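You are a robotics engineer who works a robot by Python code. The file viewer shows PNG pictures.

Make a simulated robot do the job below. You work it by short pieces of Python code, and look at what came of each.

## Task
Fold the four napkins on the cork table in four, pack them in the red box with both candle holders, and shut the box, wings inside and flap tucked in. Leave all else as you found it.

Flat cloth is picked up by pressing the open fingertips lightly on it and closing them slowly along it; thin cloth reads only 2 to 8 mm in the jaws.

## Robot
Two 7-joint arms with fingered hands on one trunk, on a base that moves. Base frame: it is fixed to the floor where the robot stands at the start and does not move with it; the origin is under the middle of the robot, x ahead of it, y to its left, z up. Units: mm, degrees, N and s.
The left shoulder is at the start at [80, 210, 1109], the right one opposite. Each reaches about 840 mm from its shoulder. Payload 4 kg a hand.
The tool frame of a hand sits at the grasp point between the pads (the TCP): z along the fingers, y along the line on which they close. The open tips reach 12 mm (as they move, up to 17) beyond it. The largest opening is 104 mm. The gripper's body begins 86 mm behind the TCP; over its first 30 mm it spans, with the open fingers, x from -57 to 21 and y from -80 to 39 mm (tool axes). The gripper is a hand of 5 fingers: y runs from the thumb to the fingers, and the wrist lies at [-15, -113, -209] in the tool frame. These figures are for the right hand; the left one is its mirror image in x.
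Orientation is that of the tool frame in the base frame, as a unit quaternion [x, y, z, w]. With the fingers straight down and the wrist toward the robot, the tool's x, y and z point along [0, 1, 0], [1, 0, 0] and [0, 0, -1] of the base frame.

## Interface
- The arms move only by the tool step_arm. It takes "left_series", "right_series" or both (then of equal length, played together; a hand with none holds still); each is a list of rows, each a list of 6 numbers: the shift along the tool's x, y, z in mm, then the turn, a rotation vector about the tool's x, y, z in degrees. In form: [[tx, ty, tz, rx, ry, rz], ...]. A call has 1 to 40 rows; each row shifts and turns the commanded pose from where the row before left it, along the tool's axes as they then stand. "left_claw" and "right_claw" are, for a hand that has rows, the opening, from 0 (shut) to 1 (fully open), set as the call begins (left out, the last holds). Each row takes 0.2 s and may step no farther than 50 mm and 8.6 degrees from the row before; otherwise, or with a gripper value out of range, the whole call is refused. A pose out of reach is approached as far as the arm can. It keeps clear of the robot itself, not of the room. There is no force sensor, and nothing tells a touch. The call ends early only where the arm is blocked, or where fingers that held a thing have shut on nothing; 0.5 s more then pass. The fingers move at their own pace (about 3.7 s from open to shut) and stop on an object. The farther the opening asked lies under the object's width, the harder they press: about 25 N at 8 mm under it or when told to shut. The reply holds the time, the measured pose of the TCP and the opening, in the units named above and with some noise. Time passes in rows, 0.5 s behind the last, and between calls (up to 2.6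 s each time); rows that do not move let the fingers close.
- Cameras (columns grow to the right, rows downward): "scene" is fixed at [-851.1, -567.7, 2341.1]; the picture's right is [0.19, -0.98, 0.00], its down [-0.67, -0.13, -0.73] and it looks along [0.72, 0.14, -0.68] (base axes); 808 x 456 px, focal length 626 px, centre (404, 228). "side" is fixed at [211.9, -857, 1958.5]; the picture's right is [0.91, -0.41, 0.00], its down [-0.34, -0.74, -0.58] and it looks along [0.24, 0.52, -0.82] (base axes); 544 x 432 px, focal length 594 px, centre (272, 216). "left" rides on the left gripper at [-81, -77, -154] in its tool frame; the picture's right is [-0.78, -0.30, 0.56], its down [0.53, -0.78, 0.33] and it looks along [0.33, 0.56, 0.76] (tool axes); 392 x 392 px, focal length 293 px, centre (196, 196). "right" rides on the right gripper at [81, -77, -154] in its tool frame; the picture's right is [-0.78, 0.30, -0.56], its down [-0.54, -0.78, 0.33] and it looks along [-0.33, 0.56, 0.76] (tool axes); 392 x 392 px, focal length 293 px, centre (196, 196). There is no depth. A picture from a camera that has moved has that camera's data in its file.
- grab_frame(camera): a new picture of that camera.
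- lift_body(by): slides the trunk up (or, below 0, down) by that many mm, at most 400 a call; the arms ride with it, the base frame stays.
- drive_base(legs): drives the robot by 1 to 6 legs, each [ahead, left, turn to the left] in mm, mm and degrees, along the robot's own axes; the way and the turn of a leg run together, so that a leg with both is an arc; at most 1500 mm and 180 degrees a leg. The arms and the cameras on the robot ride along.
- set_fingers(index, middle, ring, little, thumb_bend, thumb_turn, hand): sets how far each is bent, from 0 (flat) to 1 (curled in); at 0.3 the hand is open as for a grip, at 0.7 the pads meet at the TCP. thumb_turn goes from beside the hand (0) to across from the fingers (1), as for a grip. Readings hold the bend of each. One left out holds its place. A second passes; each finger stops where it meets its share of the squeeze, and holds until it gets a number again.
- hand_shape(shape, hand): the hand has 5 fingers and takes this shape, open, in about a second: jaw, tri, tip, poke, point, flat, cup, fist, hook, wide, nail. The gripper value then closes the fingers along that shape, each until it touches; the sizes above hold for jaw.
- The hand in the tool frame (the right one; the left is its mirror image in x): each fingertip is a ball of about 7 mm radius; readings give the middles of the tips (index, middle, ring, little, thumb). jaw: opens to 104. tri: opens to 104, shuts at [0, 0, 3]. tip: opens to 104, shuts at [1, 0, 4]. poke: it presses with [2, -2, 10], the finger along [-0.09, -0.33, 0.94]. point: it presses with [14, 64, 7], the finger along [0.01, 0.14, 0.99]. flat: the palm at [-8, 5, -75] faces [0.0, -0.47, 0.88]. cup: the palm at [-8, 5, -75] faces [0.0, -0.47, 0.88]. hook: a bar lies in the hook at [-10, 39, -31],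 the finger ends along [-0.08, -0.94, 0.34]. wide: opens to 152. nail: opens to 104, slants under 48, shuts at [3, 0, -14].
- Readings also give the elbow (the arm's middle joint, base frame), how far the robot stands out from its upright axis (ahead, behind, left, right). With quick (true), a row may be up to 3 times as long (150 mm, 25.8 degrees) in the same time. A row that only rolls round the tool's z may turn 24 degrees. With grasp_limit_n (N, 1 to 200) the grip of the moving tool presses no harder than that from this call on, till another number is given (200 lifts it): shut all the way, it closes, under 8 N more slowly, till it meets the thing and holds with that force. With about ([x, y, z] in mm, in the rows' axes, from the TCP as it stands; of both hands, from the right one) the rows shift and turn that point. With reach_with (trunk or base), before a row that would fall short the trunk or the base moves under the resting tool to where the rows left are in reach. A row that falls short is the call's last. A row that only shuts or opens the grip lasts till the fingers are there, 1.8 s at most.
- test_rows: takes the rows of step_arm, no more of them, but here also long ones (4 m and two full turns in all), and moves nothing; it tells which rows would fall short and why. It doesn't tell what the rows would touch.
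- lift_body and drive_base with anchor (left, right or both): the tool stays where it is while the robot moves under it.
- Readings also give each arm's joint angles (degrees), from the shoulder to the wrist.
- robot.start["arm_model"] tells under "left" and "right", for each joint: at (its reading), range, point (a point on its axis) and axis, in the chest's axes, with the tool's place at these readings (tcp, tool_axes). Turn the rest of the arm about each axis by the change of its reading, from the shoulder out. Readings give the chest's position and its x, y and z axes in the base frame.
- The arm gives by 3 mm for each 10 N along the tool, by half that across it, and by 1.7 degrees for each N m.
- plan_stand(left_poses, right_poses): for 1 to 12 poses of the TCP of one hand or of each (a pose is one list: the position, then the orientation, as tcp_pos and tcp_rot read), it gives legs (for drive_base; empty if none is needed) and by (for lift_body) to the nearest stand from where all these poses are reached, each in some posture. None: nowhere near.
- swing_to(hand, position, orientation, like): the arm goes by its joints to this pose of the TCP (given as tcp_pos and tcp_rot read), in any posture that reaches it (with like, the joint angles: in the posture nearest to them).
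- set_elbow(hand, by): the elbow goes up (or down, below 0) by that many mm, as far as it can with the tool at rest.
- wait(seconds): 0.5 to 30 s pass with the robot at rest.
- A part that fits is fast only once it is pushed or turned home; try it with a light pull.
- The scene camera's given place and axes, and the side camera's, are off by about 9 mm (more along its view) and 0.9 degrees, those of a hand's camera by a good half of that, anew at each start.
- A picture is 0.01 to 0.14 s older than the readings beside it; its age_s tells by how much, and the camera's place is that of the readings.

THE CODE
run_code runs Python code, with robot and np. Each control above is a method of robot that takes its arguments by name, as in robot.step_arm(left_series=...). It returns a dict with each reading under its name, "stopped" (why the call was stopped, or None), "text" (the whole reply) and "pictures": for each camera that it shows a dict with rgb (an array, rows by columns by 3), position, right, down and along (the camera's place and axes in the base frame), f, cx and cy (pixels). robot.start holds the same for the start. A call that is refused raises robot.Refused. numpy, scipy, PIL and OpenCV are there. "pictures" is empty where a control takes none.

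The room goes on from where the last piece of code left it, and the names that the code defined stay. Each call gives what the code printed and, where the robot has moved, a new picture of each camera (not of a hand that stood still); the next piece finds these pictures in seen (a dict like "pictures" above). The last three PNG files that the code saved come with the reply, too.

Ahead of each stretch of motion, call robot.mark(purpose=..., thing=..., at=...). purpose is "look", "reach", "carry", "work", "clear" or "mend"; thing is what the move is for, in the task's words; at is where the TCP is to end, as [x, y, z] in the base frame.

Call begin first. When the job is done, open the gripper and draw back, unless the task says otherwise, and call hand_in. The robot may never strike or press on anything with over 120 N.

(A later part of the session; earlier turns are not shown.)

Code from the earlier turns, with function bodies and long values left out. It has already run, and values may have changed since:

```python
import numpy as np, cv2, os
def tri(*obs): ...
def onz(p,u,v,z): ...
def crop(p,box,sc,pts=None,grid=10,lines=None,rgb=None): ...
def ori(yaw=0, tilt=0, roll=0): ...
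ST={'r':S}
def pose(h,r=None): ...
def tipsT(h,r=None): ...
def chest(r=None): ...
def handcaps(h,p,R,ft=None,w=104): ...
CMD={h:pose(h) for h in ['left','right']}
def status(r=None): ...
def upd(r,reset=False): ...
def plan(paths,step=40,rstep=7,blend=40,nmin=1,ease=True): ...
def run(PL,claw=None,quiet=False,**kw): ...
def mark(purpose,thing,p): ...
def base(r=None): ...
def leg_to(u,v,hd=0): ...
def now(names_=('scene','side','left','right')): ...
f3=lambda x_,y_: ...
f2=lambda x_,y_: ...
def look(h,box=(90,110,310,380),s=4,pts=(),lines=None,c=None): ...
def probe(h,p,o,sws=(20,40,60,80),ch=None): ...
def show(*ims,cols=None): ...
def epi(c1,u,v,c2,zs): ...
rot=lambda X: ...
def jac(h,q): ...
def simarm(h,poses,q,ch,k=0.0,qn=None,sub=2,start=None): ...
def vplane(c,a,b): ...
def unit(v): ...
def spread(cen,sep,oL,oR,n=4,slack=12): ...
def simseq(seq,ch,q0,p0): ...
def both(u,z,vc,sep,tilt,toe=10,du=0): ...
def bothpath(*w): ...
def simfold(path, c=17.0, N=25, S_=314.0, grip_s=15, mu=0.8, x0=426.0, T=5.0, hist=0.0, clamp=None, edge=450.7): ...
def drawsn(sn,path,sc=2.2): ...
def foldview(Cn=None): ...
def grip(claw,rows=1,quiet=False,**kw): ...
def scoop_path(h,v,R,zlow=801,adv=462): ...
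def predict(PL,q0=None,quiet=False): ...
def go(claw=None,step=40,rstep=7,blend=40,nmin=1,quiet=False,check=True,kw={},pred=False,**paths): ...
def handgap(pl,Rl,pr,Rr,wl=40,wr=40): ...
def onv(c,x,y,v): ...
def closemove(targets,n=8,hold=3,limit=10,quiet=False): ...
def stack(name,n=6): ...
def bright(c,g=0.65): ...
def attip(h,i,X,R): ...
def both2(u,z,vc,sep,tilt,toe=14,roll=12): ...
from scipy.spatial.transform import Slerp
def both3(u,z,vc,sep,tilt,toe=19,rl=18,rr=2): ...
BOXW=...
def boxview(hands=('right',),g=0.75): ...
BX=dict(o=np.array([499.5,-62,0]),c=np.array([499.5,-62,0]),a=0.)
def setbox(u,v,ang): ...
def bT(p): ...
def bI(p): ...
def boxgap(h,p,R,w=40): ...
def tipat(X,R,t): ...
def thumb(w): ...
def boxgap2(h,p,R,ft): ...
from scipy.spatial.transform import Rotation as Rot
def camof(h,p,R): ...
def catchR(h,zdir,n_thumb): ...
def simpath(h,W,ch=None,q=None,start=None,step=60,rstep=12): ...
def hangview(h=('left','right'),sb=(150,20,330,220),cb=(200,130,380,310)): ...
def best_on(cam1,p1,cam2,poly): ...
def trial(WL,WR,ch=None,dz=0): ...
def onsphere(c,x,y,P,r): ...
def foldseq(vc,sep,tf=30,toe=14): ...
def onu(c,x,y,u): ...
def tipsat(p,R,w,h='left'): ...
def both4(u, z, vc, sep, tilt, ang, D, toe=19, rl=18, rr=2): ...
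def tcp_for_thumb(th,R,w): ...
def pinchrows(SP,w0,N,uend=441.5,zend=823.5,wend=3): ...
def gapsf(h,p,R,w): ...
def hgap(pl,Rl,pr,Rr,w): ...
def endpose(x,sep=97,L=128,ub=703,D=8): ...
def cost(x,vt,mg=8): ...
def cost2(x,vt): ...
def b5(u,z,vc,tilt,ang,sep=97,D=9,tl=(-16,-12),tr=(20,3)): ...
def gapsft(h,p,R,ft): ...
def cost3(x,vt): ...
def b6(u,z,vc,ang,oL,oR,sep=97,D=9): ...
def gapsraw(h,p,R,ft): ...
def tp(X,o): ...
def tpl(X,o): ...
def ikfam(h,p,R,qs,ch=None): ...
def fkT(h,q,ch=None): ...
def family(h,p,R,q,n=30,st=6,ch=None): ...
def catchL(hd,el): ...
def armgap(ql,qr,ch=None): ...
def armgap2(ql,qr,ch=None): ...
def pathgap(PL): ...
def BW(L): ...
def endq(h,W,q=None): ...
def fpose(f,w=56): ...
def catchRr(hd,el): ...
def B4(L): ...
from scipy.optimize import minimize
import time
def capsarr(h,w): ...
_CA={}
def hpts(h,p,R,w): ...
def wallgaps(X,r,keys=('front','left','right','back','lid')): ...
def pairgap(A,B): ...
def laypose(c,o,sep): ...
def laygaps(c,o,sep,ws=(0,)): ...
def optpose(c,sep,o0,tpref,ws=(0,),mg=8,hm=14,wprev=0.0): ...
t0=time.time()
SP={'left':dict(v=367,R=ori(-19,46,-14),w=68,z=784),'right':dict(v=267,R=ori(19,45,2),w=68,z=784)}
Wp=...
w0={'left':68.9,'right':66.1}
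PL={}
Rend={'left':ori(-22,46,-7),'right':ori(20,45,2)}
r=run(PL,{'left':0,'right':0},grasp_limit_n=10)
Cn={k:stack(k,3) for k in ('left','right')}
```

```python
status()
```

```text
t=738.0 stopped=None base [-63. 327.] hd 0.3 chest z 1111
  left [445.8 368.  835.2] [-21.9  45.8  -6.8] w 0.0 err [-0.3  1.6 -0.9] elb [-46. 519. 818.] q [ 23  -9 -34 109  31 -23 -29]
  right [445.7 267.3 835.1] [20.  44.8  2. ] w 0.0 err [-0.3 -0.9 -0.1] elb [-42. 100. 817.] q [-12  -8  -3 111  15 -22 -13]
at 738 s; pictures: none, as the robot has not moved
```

```python
mark('carry','white napkin',(530,317,1020))
W=[b5(462,878,317.6,44,40,100,0,(-21,-7),(20,2)),b5(505,945,317.6,40,20,100,0,(-19,-7),(20,2)),b5(530,1020,317.6,36,0,100,0,(-17,-7),(18,2))]
go(left=[w[0] for w in W],right=[w[1] for w in W],step=25,pred=True)
Cn=now()
show(crop(Cn['side'],(120,80,420,380),2.6),crop(Cn['scene'],(220,130,480,330),3),crop(bright(Cn['left'],.75),(0,0,392,392),2,grid=50),crop(bright(Cn['right'],.75),(0,0,392,392),2,grid=50),cols=2)
```

```text
pred left q [ 14  45 -37 107  13 -69  25] elb [206. 597. 886.] counter gap 211 table/box gap 181 margins [ 80  59 103  34 139  46 147] max j6 -25 min j2 -7
 pred right q [-11  38  -2 108   7 -73  -1] elb [183. 146. 863.] counter gap 662 table/box gap 195 margins [ 95  60 144  33 150  42 160] max j6 -24 min j2 -6
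t=740.5 stopped=None base [-63. 327.] hd 0.3 chest z 1112
  left [ 529.5  368.4 1018.5] [-17.   35.9  -7. ] w 0.0 err [-0.5  0.8 -1.5] elb [203. 592. 883.] q [ 14  43 -35 108  13 -69  24]
  right [ 529.7  267.1 1019.8] [18. 36.  2.] w 0.0 err [-0.3 -0.5 -0.2] elb [182. 149. 862.] q [-12  38   0 109   6 -73  -1]
at 741 s; pictures: scene, right, left, side, v283.png
```

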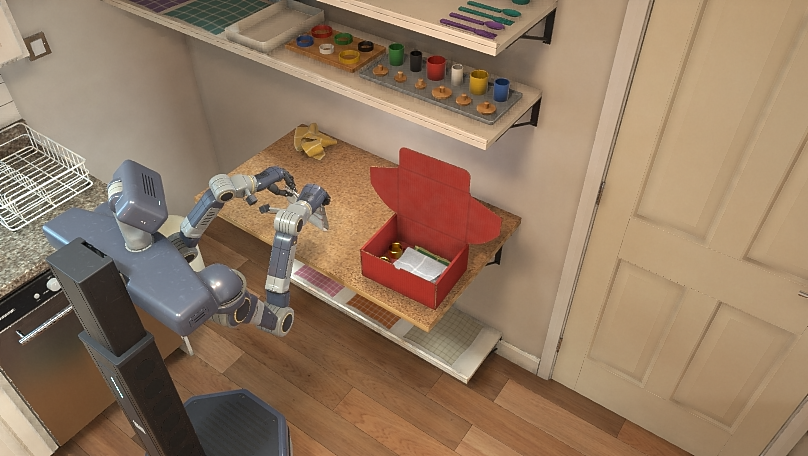

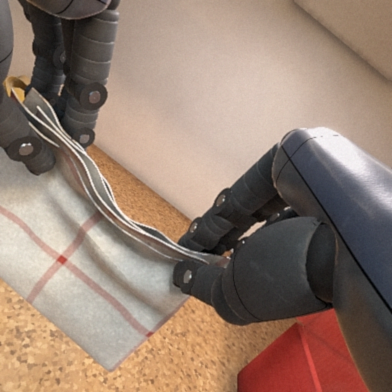

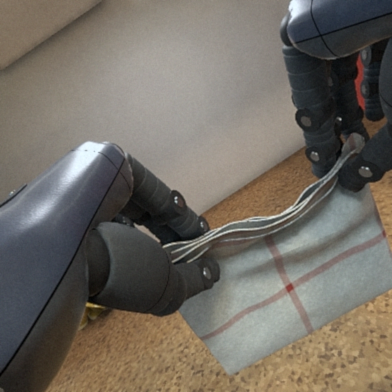

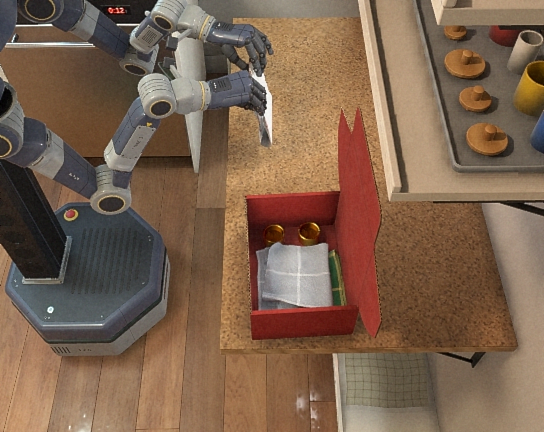

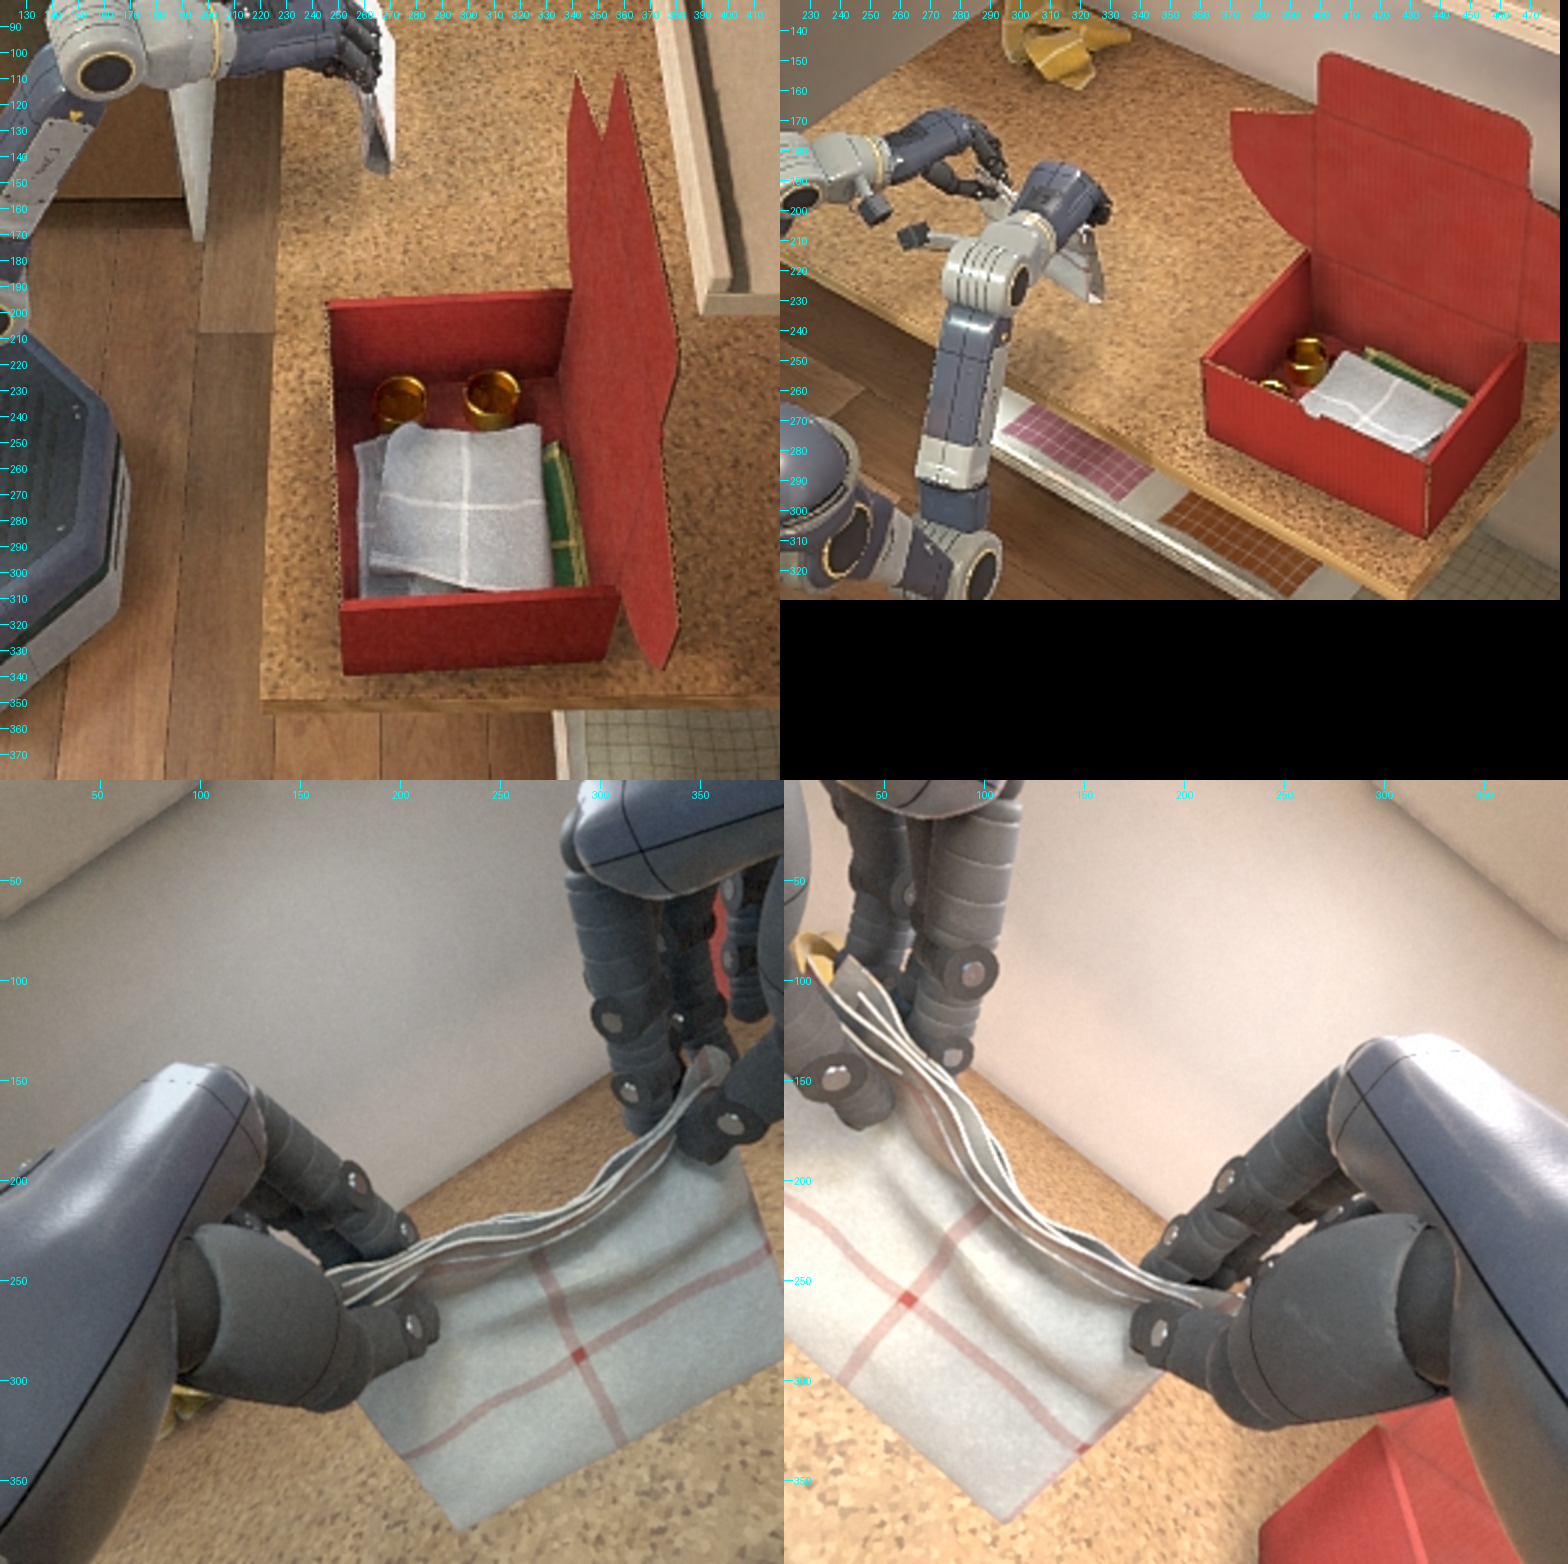

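```python
r=ST['r']
print([k for k in r.keys()])
for h in ('left','right'):
    p,R=pose(h)
    print(h,(R.inv().apply(tipsT(h)-p)).round(0))
print(BOXW,BX)
```

```text
['stopped', 'text', 'clock', 'left_tcp_pos', 'left_tcp_rot', 'left_grip_width', 'left_shape', 'left_bend', 'left_fingertips', 'left_joint angles', 'left_elbow', 'right_tcp_pos', 'right_tcp_rot', 'right_grip_width', 'right_shape', 'right_bend', 'right_fingertips', 'right_joint angles', 'right_elbow', "left joints allow a turn about the tool's z of", "right joints allow a turn about the tool's z of", 'trunk travel left (down, up)', 'robot x, y, heading', 'stands out', 'chest position', 'chest axes', 'pictures']
left [[ -6.   3.   4.]
 [ 11.   2.   5.]
 [ 27.   0.   0.]
 [ 42.  31. -12.]
 [ -0. -12.   3.]]
right [[  5.   1.   4.]
 [-11.   3.   5.]
 [-27.  -0.   1.]
 [-42.   2. -12.]
 [  0. -14.   3.]]
{'front': ((499.5, -201, 819), (503, 77, 939)), 'left': ((499.5, 67, 819), (703, 77, 939)), 'right': ((499.5, -201, 819), (703, -191, 939)), 'back': ((700, -201, 819), (703, 77, 939)), 'lid': ((703, -290, 939), (725, 175, 1230)), 'floor': ((499, -201, 800), (703, 77, 822))} {'o': array([499.5, -62. ,   0. ]), 'c': array([509.5, -70.5,   0. ]), 'a': 2.7}
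at 741 s; pictures: none, as the robot has not moved
```

```python
def capsarr_ft(h,ft):
    caps=handcaps(h,np.zeros(3),Rot.identity(),ft=ft);A=np.array([c[0] for c in caps]);B=np.array([c[1] for c in caps]);r=np.array([c[2] for c in caps])
    t=np.linspace(0,1,6)[None,:,None];return (A[:,None]+(B-A)[:,None]*t).reshape(-1,3),np.repeat(r,6)
for h in ('left','right'):
    p,R=pose(h);_CA[h,0]=capsarr_ft(h,R.inv().apply(tipsT(h)-p))
KN=[(686,965,38),(670,950,32),(645,932,24),(611,903,14),(588,877,8),(570,856,5)]
O=[];o=np.array([-8,38,10,2,35,15.])
for i,(u,z,tp_) in enumerate(KN):
    c=(u,-85+0.047*(u-600),z)
    o=optpose(c,100,o,tp_,ws=(0,) if i<5 else (0,30),wprev=0.004)
    g,hg=laygaps(c,o,100,(0,) if i<5 else (0,30))
    O.append((c,o));print(np.round(c),o.round(0),g.round(0),round(hg))
```

```text
[686. -81. 965.] [-3. 49.  5.  2. 38.  8.] [ 41.  66.  93.  26.   8.  72. 153.  29.  25.  13.] 14
[670. -82. 950.] [-5. 40.  3.  1. 33. 13.] [ 52.  65. 109.  30.  17.  63. 162.  14.  31.  26.] 14
[645. -83. 932.] [-3. 33. -3. -0. 24. 10.] [ 48.  52. 118.  41.  39.  65. 160.   9.  51.  44.] 14
[611. -84. 903.] [-2. 26. -7.  1. 12.  1.] [ 19.  39. 124.  68.  72.  38. 140.   8.  65.  68.] 14
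[588. -86. 877.] [-24.  15.   1.   2.   5.  -3.] [  8.  42. 131.  73.  79.  16. 121.   8.  82.  84.] 14
[570. -86. 856.] [-36.  12. -13. -10.  -1. -10.] [  8.   8. 134.  78.  87.   8.  79.   8.  89.  93.] 14
at 741 s; pictures: none, as the robot has not moved
```

```python
HOLD=[np.array([566,28.]),np.array([641,31.])]
def holdgap(X,r):
    g=[]
    for c in HOLD:
        d=np.maximum(0,np.linalg.norm(X[:,:2]-c,axis=1)-23.5);dz=np.maximum(0,X[:,2]-852);g.append((np.hypot(d,dz)-r).min())
    return min(g)
def optall(KN,O0,vc=-85,sep=100,mg=8,hm=14,sm=0.01):
    n=len(KN);C=[np.array([u,vc+0.047*(u-600),z]) for u,z,_ in KN]
    def res(x):
        x=x.reshape(n,6);out=[]
        for i in range(n):
            ws=(0,) if i<n-1 else (0,30)
            g,hg=laygaps(C[i],x[i],sep,ws);(pl,Rl),_=laypose(C[i],x[i],sep)
            out+=list(np.maximum(0,mg-g))+[max(0,hm-hg),max(0,5-holdgap(*hpts('left',pl,Rl,ws[-1])))]
            out+=list(0.06*x[i][[0,2,3,5]])+list(0.14*(x[i][[1,4]]-KN[i][2]))
            if i:
                out+=list(np.sqrt(sm)*(x[i]-x[i-1]))
                g,hg=laygaps((C[i]+C[i-1])/2,(x[i]+x[i-1])/2,sep,(0,));out+=list(np.maximum(0,mg-g))+[max(0,hm-hg)]
        return np.array(out)
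    from scipy.optimize import least_squares
    r=least_squares(res,np.array(O0,float).ravel(),diff_step=None,x_scale=5,max_nfev=60)
    x=r.x.reshape(n,6)
    for i in range(n):
        g,hg=laygaps(C[i],x[i],sep,(0,) if i<n-1 else (0,30));(pl,Rl),_=laypose(C[i],x[i],sep)
        print(C[i].round(),x[i].round(0),g.round(0),round(hg),'hold',round(holdgap(*hpts('left',pl,Rl,0))))
    return C,x
O0=[[-4,48,5,3,38,8],[-8,40,3,6,32,8],[-12,32,0,10,24,6],[-18,22,-3,14,12,3],[-25,15,-6,18,5,0],[-31,10,-8,20,1,-1]]
Cs,Xs=optall(KN,O0)
(pl,Rl),(pr,Rr)=laypose(Cs[-1],Xs[-1],100)
print(tipsat(pl,Rl,0,'left').round(0));print(tipsat(pr,Rr,0,'right').round(0))
```

```text
[686. -81. 965.] [ 3. 43.  2.  7. 33. 10.] [ 60.  69.  96.  26.   8.  83. 178.  28.  24.   8.] 14 hold 106
[670. -82. 950.] [-4. 36.  3.  7. 27. 10.] [ 61.  65. 112.  30.  15.  82. 179.  16.  30.  19.] 14 hold 91
[645. -83. 932.] [-10.  30.   2.   9.  18.   8.] [ 57.  58. 128.  37.  33.  74. 181.   9.  46.  36.] 16 hold 75
[611. -84. 903.] [-16.  21.  -2.  14.   9.   6.] [ 28.  48. 139.  56.  60.  43. 177.   8.  60.  63.] 15 hold 50
[588. -86. 877.] [-22.  15.  -9.  21.   3.   1.] [ 12.  27. 139.  72.  77.  21. 163.  10.  75.  78.] 15 hold 27
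[570. -86. 856.] [-25.   7. -14.  23.  -2.  -1.] [  8.  13. 137.  80.  89.   8. 151.   9.  84.  90.] 15 hold 11
[[572. -45. 857.]
 [579. -30. 853.]
 [560. -33. 855.]]
[[ 576. -128.  855.]
 [ 583. -144.  855.]
 [ 565. -139.  856.]]
at 741 s; pictures: none, as the robot has not moved
```

```python
cp,cR=chest();b0,hd0=base();print(cp,b0,hd0)
dv=np.array([-56-b0[0],-75-b0[1],85])
q0={h:np.array(ST['r'][h+'_joint angles']) for h in ('left','right')}
p0={h:(CMD[h][0]+dv,CMD[h][1]) for h in q0}
LP=[laypose(c,x,100) for c,x in zip(Cs,Xs)]
pre1=laypose((630,-83,1060),[-6,40,-2,12,34,6],100);pre2=laypose((683,-81,1005),Xs[0],100)
seq=[('in',dict(left=[pre1[0],pre2[0],LP[0][0]],right=[pre1[1],pre2[1],LP[0][1]])),
     ('lay',dict(left=[x[0] for x in LP[1:]],right=[x[1] for x in LP[1:]]))]
simseq(seq,(cp+dv,cR),q0,p0)
print(laygaps((630,-83,1060),[-6,40,-2,12,34,6],100),laygaps((683,-81,1005),Xs[0],100))
print(leg_to(-56,-75,0))
```

```text
[ -59.25  323.74 1111.8 ] [-63.21 327.03] 0.33999999999999986
in       left  q [ -2  43 -36  65 -37 -43  58] elb [220 140 967] minz 967 maxv 187 marg [ 95  79 111  43 127  48 114] j6max -43 j2min 43
in       right q [-13  43   4  66  -1 -38   9] elb [ 209 -241  963] minz 949 maxv -238 marg [ 93  79 143  42 158  45 163] j6max -38 j2min 38
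lay      left  q [ 17  43 -43  69  41 -58   1] elb [207 202 967] minz 957 maxv 202 marg [ 90  81 104  64 123  57 119] j6max -43 j2min 40
lay      right q [-11  42  -2  66   6 -74 -10] elb [ 209 -252  961] minz 961 maxv -241 marg [ 94  80 143  64 156  41 162] j6max -40 j2min 42
(array([132.75, 133.57, 188.37, 134.72,  55.8 , 138.21, 219.18, 117.11, 134.25,  63.82]), np.float64(-13.462925687190197)) (array([ 98.85,  91.53, 128.75,  59.41,  10.81, 120.99, 196.16,  63.59,  60.6 ,  10.96]), np.float64(13.948373005102674))
[6.012202707827587, -402.0471085820771, -0.33999999999999986]
at 741 s; pictures: none, as the robot has not moved
```

```python
oc=np.array([-17,36,-7,18,36,2.])
def segmin(c0,o0,c1,o1):
    return min(laygaps(np.array(c0)*(1-t)+np.array(c1)*t,np.array(o0)*(1-t)+np.array(o1)*t,100)[1] for t in np.linspace(0,1,7))
print(laygaps((537,-85,1105),oc,100)[1])
for om in ([-12,40,-2,18,30,6],[-10,42,0,16,30,8],[-8,43,2,16,31,8],[-10,43,0,18,31,6]):
    print(om,round(segmin((537,-85,1105),oc,(630,-83,1060),om)),round(segmin((630,-83,1060),om,(683,-81,1005),Xs[0])),laygaps((630,-83,1060),om,100)[0].min().round())
```

```text
14.017267513410182
[-12, 40, -2, 18, 30, 6] 8 4 52.0
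[-10, 42, 0, 16, 30, 8] 5 10 54.0
[-8, 43, 2, 16, 31, 8] 2 12 56.0
[-10, 43, 0, 18, 31, 6] 5 8 55.0
at 741 s; pictures: none, as the robot has not moved
```

```python
KA=((592,-84,1085),[-18,42,-5,19,30,4]);KB=((645,-82,1048),[-8,44,1,14,31,8]);KC=((683,-81,1005),Xs[0])
print(round(segmin((537,-85,1105),oc,*KA)),round(segmin(*KA,*KB)),round(segmin(*KB,*KC)))
mark('carry','white napkin',(537,-85,1105))
upd(robot.lift_body(by=85),True)
upd(robot.drive_base(legs=[leg_to(-56,-75,0)]),True);status()
Cn=boxview(('left','right'))
```

```text
14 17 14
t=745.2 stopped=None base [-57. -78.] hd -0.2 chest z 1196
  left [ 536.3  -36.8 1102.7] [-17.4  35.9  -6.9] w 0.0 err [0. 0. 0.] elb [211. 191. 968.] q [ 14  44 -36 108  13 -69  24]
  right [ 536.2 -137.6 1104.6] [17.7 36.   2. ] w 0.0 err [0. 0. 0.] elb [ 188. -254.  947.] q [-12  38  -1 108   6 -73  -1]
at 745 s; pictures: scene, right, left, side, v284.png
```

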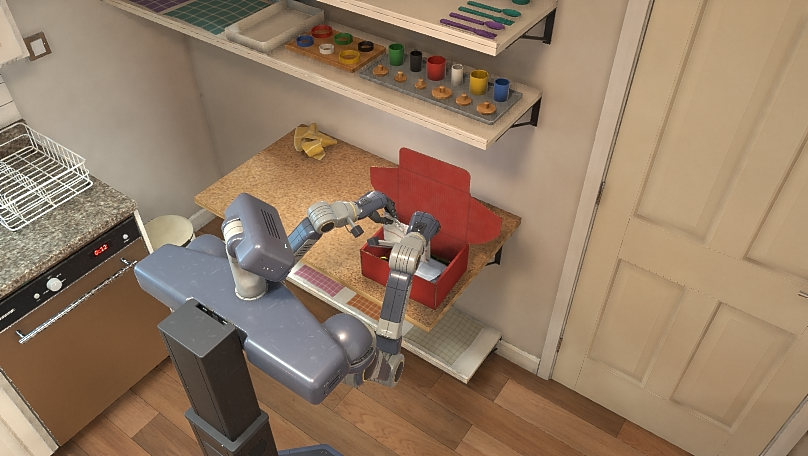

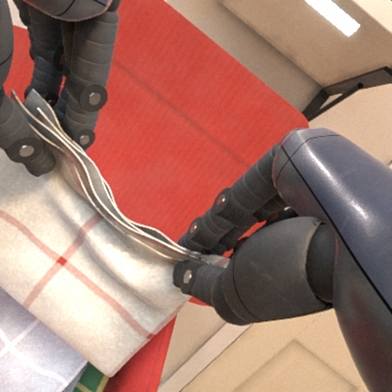

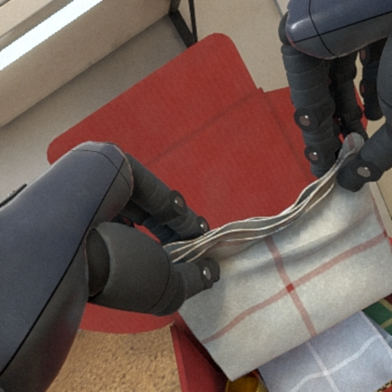

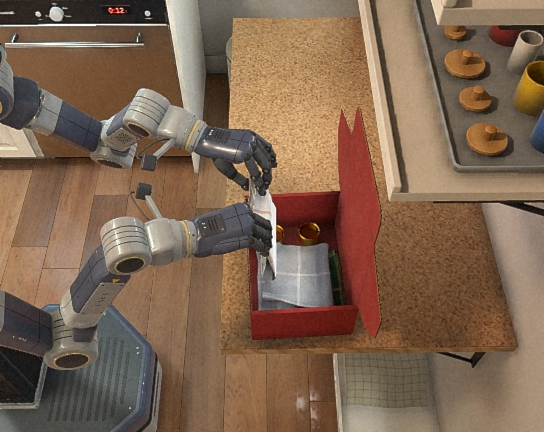

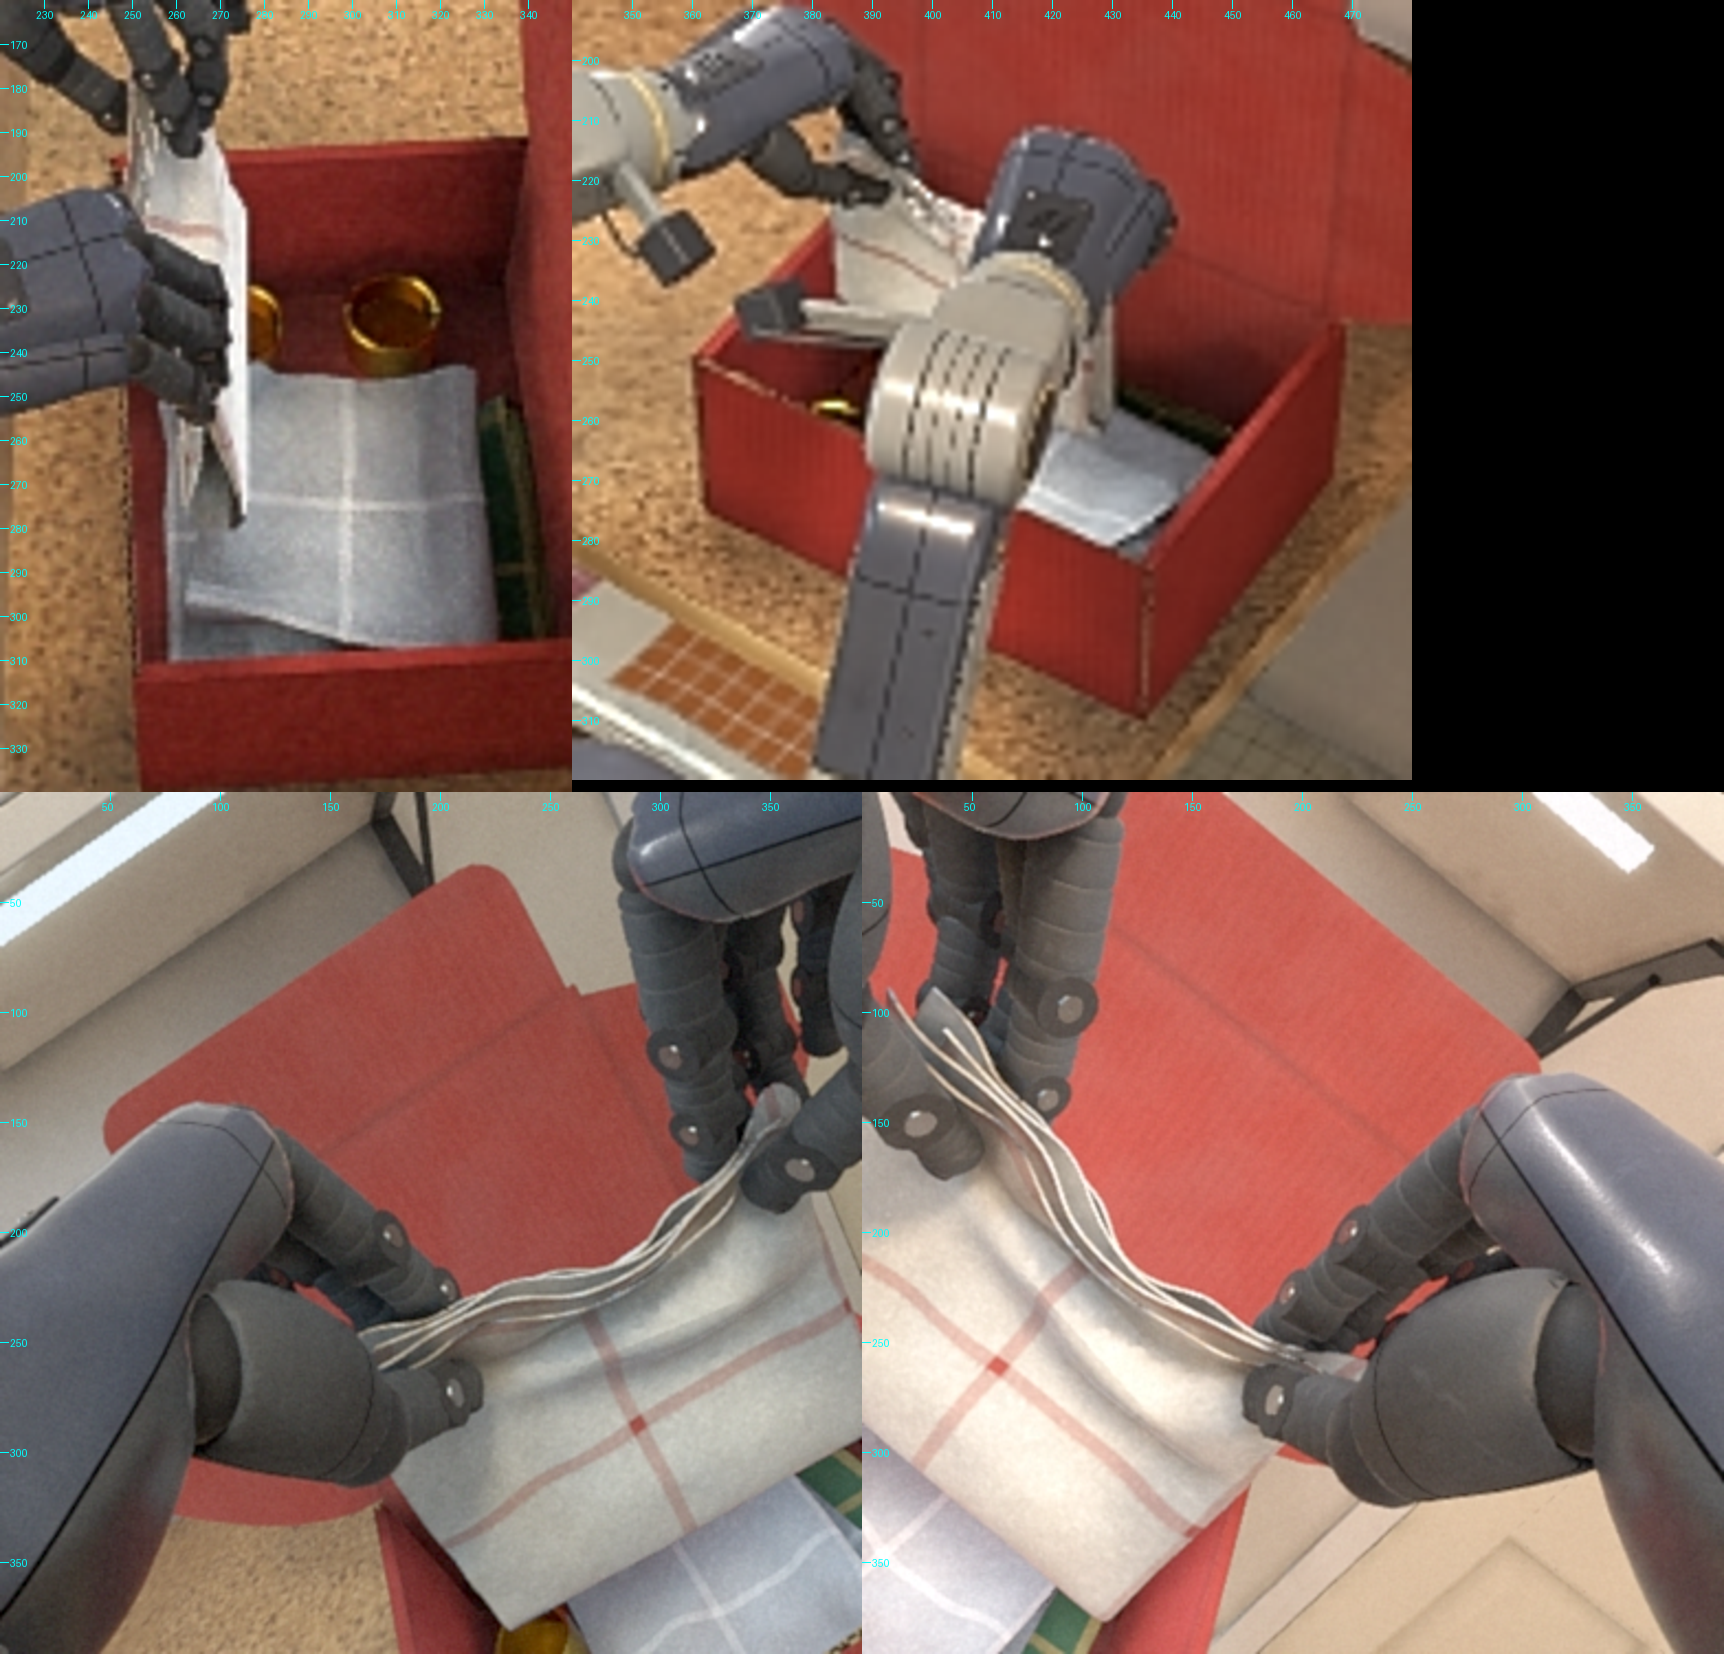

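```python
print(tri((Cn['right'],109,376),(Cn['side'],273,280)))
print(onsphere(Cn['left'],131,380,pose('left')[0],139),onsphere(Cn['right'],109,376,pose('right')[0],137))
print(onv(Cn['left'],131,380,-8),onv(Cn['right'],109,376,-162))
```

```text
(array([ 556.7, -151.9,  961.8]), [3.2, 3.2])
[array([ 409.,  -32., 1159.]), array([ 564.,   74., 1024.])] [array([ 408., -117., 1148.]), array([ 548., -152.,  969.])]
[ 444.4   -8.  1128.2] [ 585.9 -162.   920.8]
at 745 s; pictures: none, as the robot has not moved
```

```python
print(onsphere(Cn['left'],232,380,pose('left')[0],139),onz(Cn['left'],232,380,965))
print(tri((Cn['left'],232,380),(Cn['scene'],384,240)))
LP=[laypose(c,x,100) for c,x in zip(Cs,Xs)]
pre=[laypose(*K,100) for K in (KA,KB,KC)]
PL=plan(dict(left=[x[0] for x in pre]+[LP[0][0]],right=[x[1] for x in pre]+[LP[0][1]]),25,7,25,1)
predict(PL);pathgap(PL)
```

```text
[array([ 406.,  -47., 1150.]), array([556.,   7., 972.])] [562.1   9.1 965. ]
(array([542.8,   2.4, 986.2]), [1.1, 1.1])
 pred left q [ -3  42 -32  65 -38 -42  56] elb [216. 132. 963.] counter gap 618 table/box gap 158 margins [ 92  80 110  41 126  49 116] max j6 -42 min j2 42
 pred right q [-14  43   4  65  -1 -38   9] elb [ 209. -241.  964.] counter gap 1049 table/box gap 156 margins [ 93  78 143  42 154  42 163] max j6 -38 min j2 39
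[1, 6, 14, 10, 3, 2, -1, 1, 0, 0, 0] worst pair (9, 9)
at 745 s; pictures: none, as the robot has not moved
```

```python
LD={'D':8}
def laypose(c,o,sep):
    c=np.array(c,float);Z=Rot.from_euler('z',BX['a'],degrees=True);s=Z.apply([0,sep/2,0]);Rl=ori(*o[:3]);Rr=ori(*o[3:])
    ang=np.radians(np.interp(c[2],[856,877,903,932,965],[70,55,35,15,0]));d=Z.apply([np.sin(ang),0,-np.cos(ang)])*LD['D']/2
    return (c+s+d-Rl.apply([0,0,3.5]),Rl),(c-s-d-Rr.apply([0,0,3.5]),Rr)
KN=[(684,968,38),(669,952,32),(645,933,24),(612,904,14),(590,879,8),(573,858,5)]
Cs,Xs=optall(KN,Xs)
KA=((592,-85,1085),[-18,42,-5,19,30,4]);KB=((645,-84,1048),[-8,44,1,14,31,8]);KC=((681,-82,1008),Xs[0])
print(round(segmin((537,-85,1105),oc,*KA)),round(segmin(*KA,*KB)),round(segmin(*KB,*KC)),laygaps(*KC,100))
```

```text
[684. -81. 968.] [ 2. 41.  2.  7. 33.  8.] [ 64.  68. 103.  27.   8.  91. 178.  36.  31.  10.] 14 hold 105
[669. -82. 952.] [-3. 35.  2.  6. 27.  8.] [ 62.  64. 112.  30.  16.  86. 176.  22.  34.  21.] 14 hold 89
[645. -83. 933.] [-9. 29.  2.  9. 19.  8.] [ 57.  56. 125.  34.  32.  75. 184.  10.  49.  38.] 15 hold 73
[612. -84. 904.] [-16.  21.  -3.  15.  10.   7.] [ 31.  46. 139.  53.  58.  43. 180.   8.  61.  63.] 18 hold 47
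[590. -85. 879.] [-20.  14.  -9.  23.   4.   2.] [ 17.  27. 140.  68.  72.  21. 167.  12.  76.  79.] 14 hold 28
[573. -86. 858.] [-21.   9. -12.  26.  -1.   1.] [  8.  15. 139.  79.  89.   8. 161.   8.  83.  89.] 14 hold 11
14 24 14 (array([102.83,  91.3 , 135.14,  60.08,  10.92, 129.14, 199.32,  70.31,  68.28,  13.11]), np.float64(13.93711926508206))
at 745 s; pictures: none, as the robot has not moved
```

```python
LP=[laypose(c,x,100) for c,x in zip(Cs,Xs)]
pre=[laypose(*K,100) for K in (KA,KB,KC)]
mark('carry','white napkin',(684,-81,968))
go(left=[x[0] for x in pre]+[LP[0][0]],right=[x[1] for x in pre]+[LP[0][1]],step=20,blend=25)
Cn=boxview(('left','right'))
```

```text
t=748.8 stopped=None base [-57. -78.] hd -0.2 chest z 1196
  left [679.  -30.6 967.1] [ 1.6 40.9  1.8] w 0.0 err [-0.4  0.6  0.5] elb [214. 136. 963.] q [ -2  42 -32  67 -33 -43  52]
  right [ 684.4 -130.6  974.2] [ 6.5 32.9  8.5] w 0.0 err [-0.1  1.  -0.7] elb [ 208. -240.  964.] q [-15  43   3  67  -5 -40  12]
at 749 s; pictures: scene, right, left, side, v285.png
```

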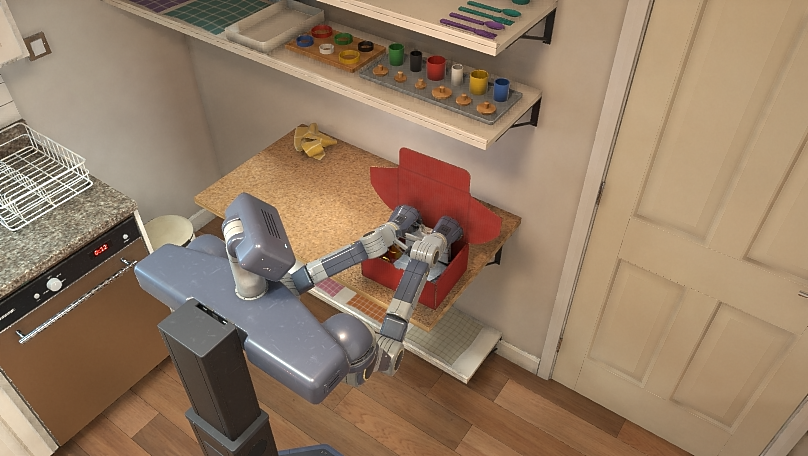

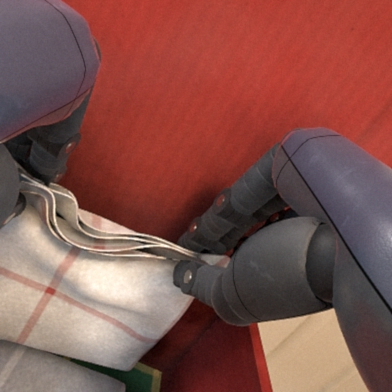

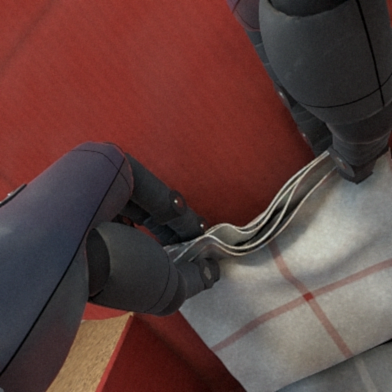

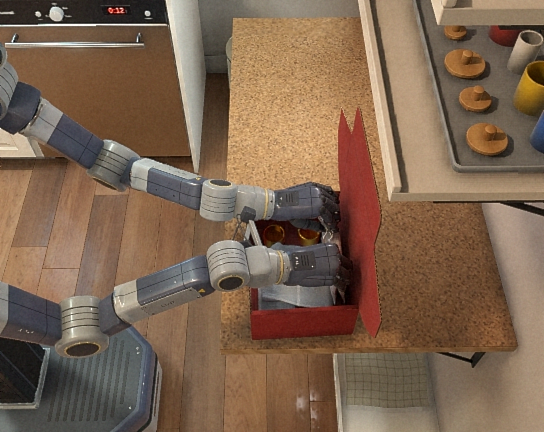

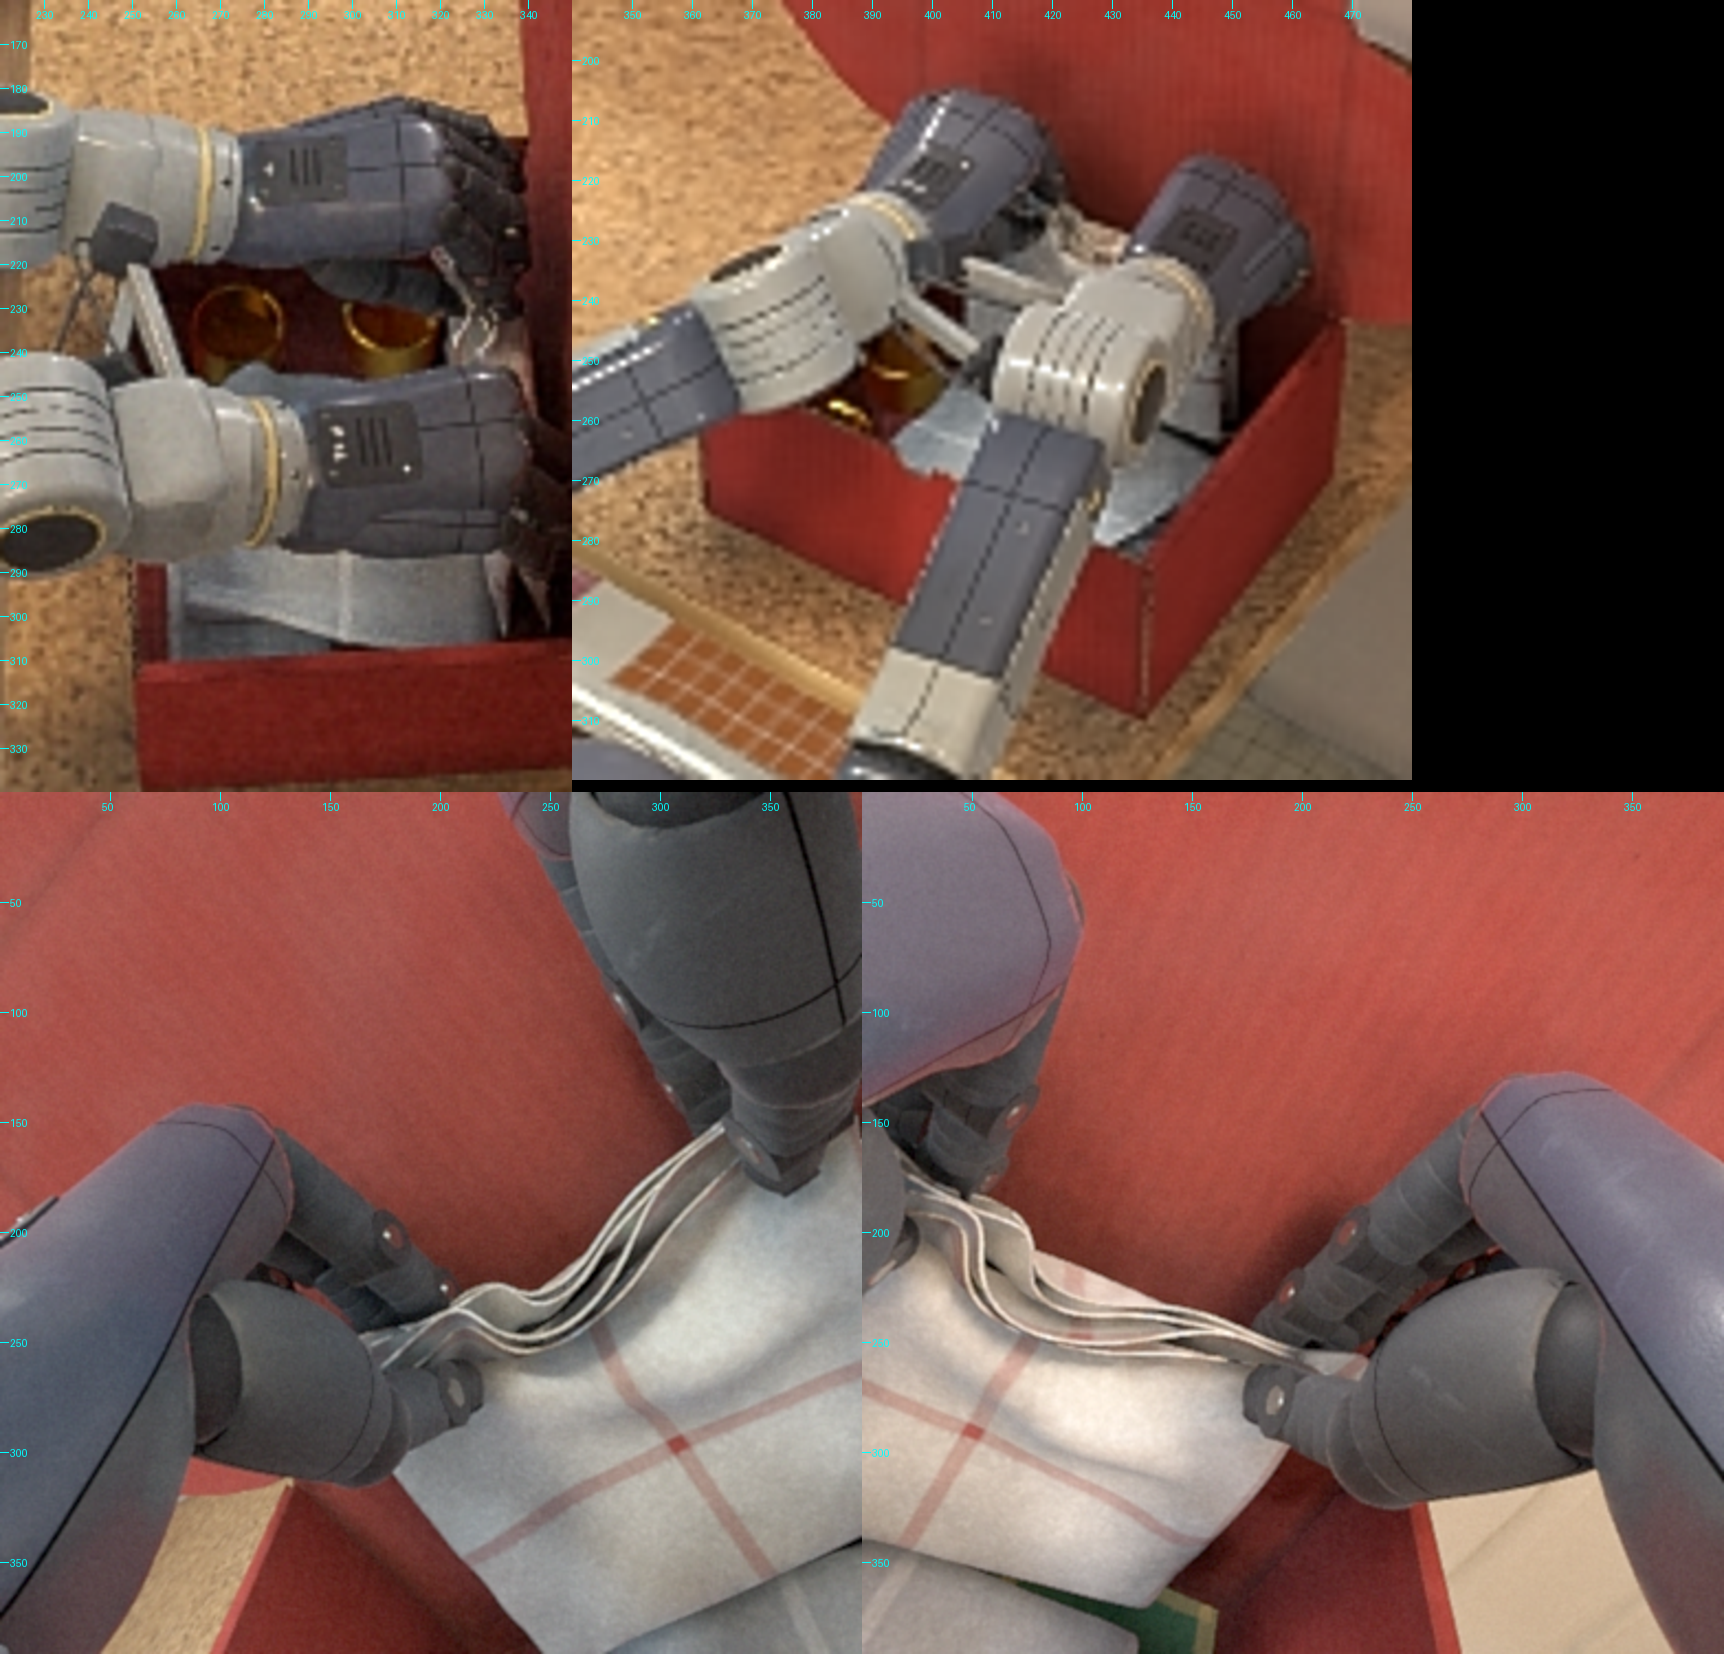

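```python
mark('carry','white napkin',(573,-86,858))
go(left=[x[0] for x in LP[1:]],right=[x[1] for x in LP[1:]],step=14,rstep=5,blend=8)
Cn=boxview(('left','right'))
```

```text
t=751.8 stopped=None base [-57. -78.] hd -0.2 chest z 1196
  left [573.8 -34.6 860.2] [-20.5   8.7 -12.3] w 0.0 err [-0.3  0.7  0.3] elb [193. 183. 953.] q [ 13  39 -36  72  31 -58   6]
  right [ 571.8 -135.2  862.8] [26.3 -1.6  0.8] w 0.0 err [ 0.1  1.2 -0.2] elb [ 208. -257.  961.] q [-10  42  -2  66  11 -74 -14]
at 752 s; pictures: scene, right, left, side, v286.png
```

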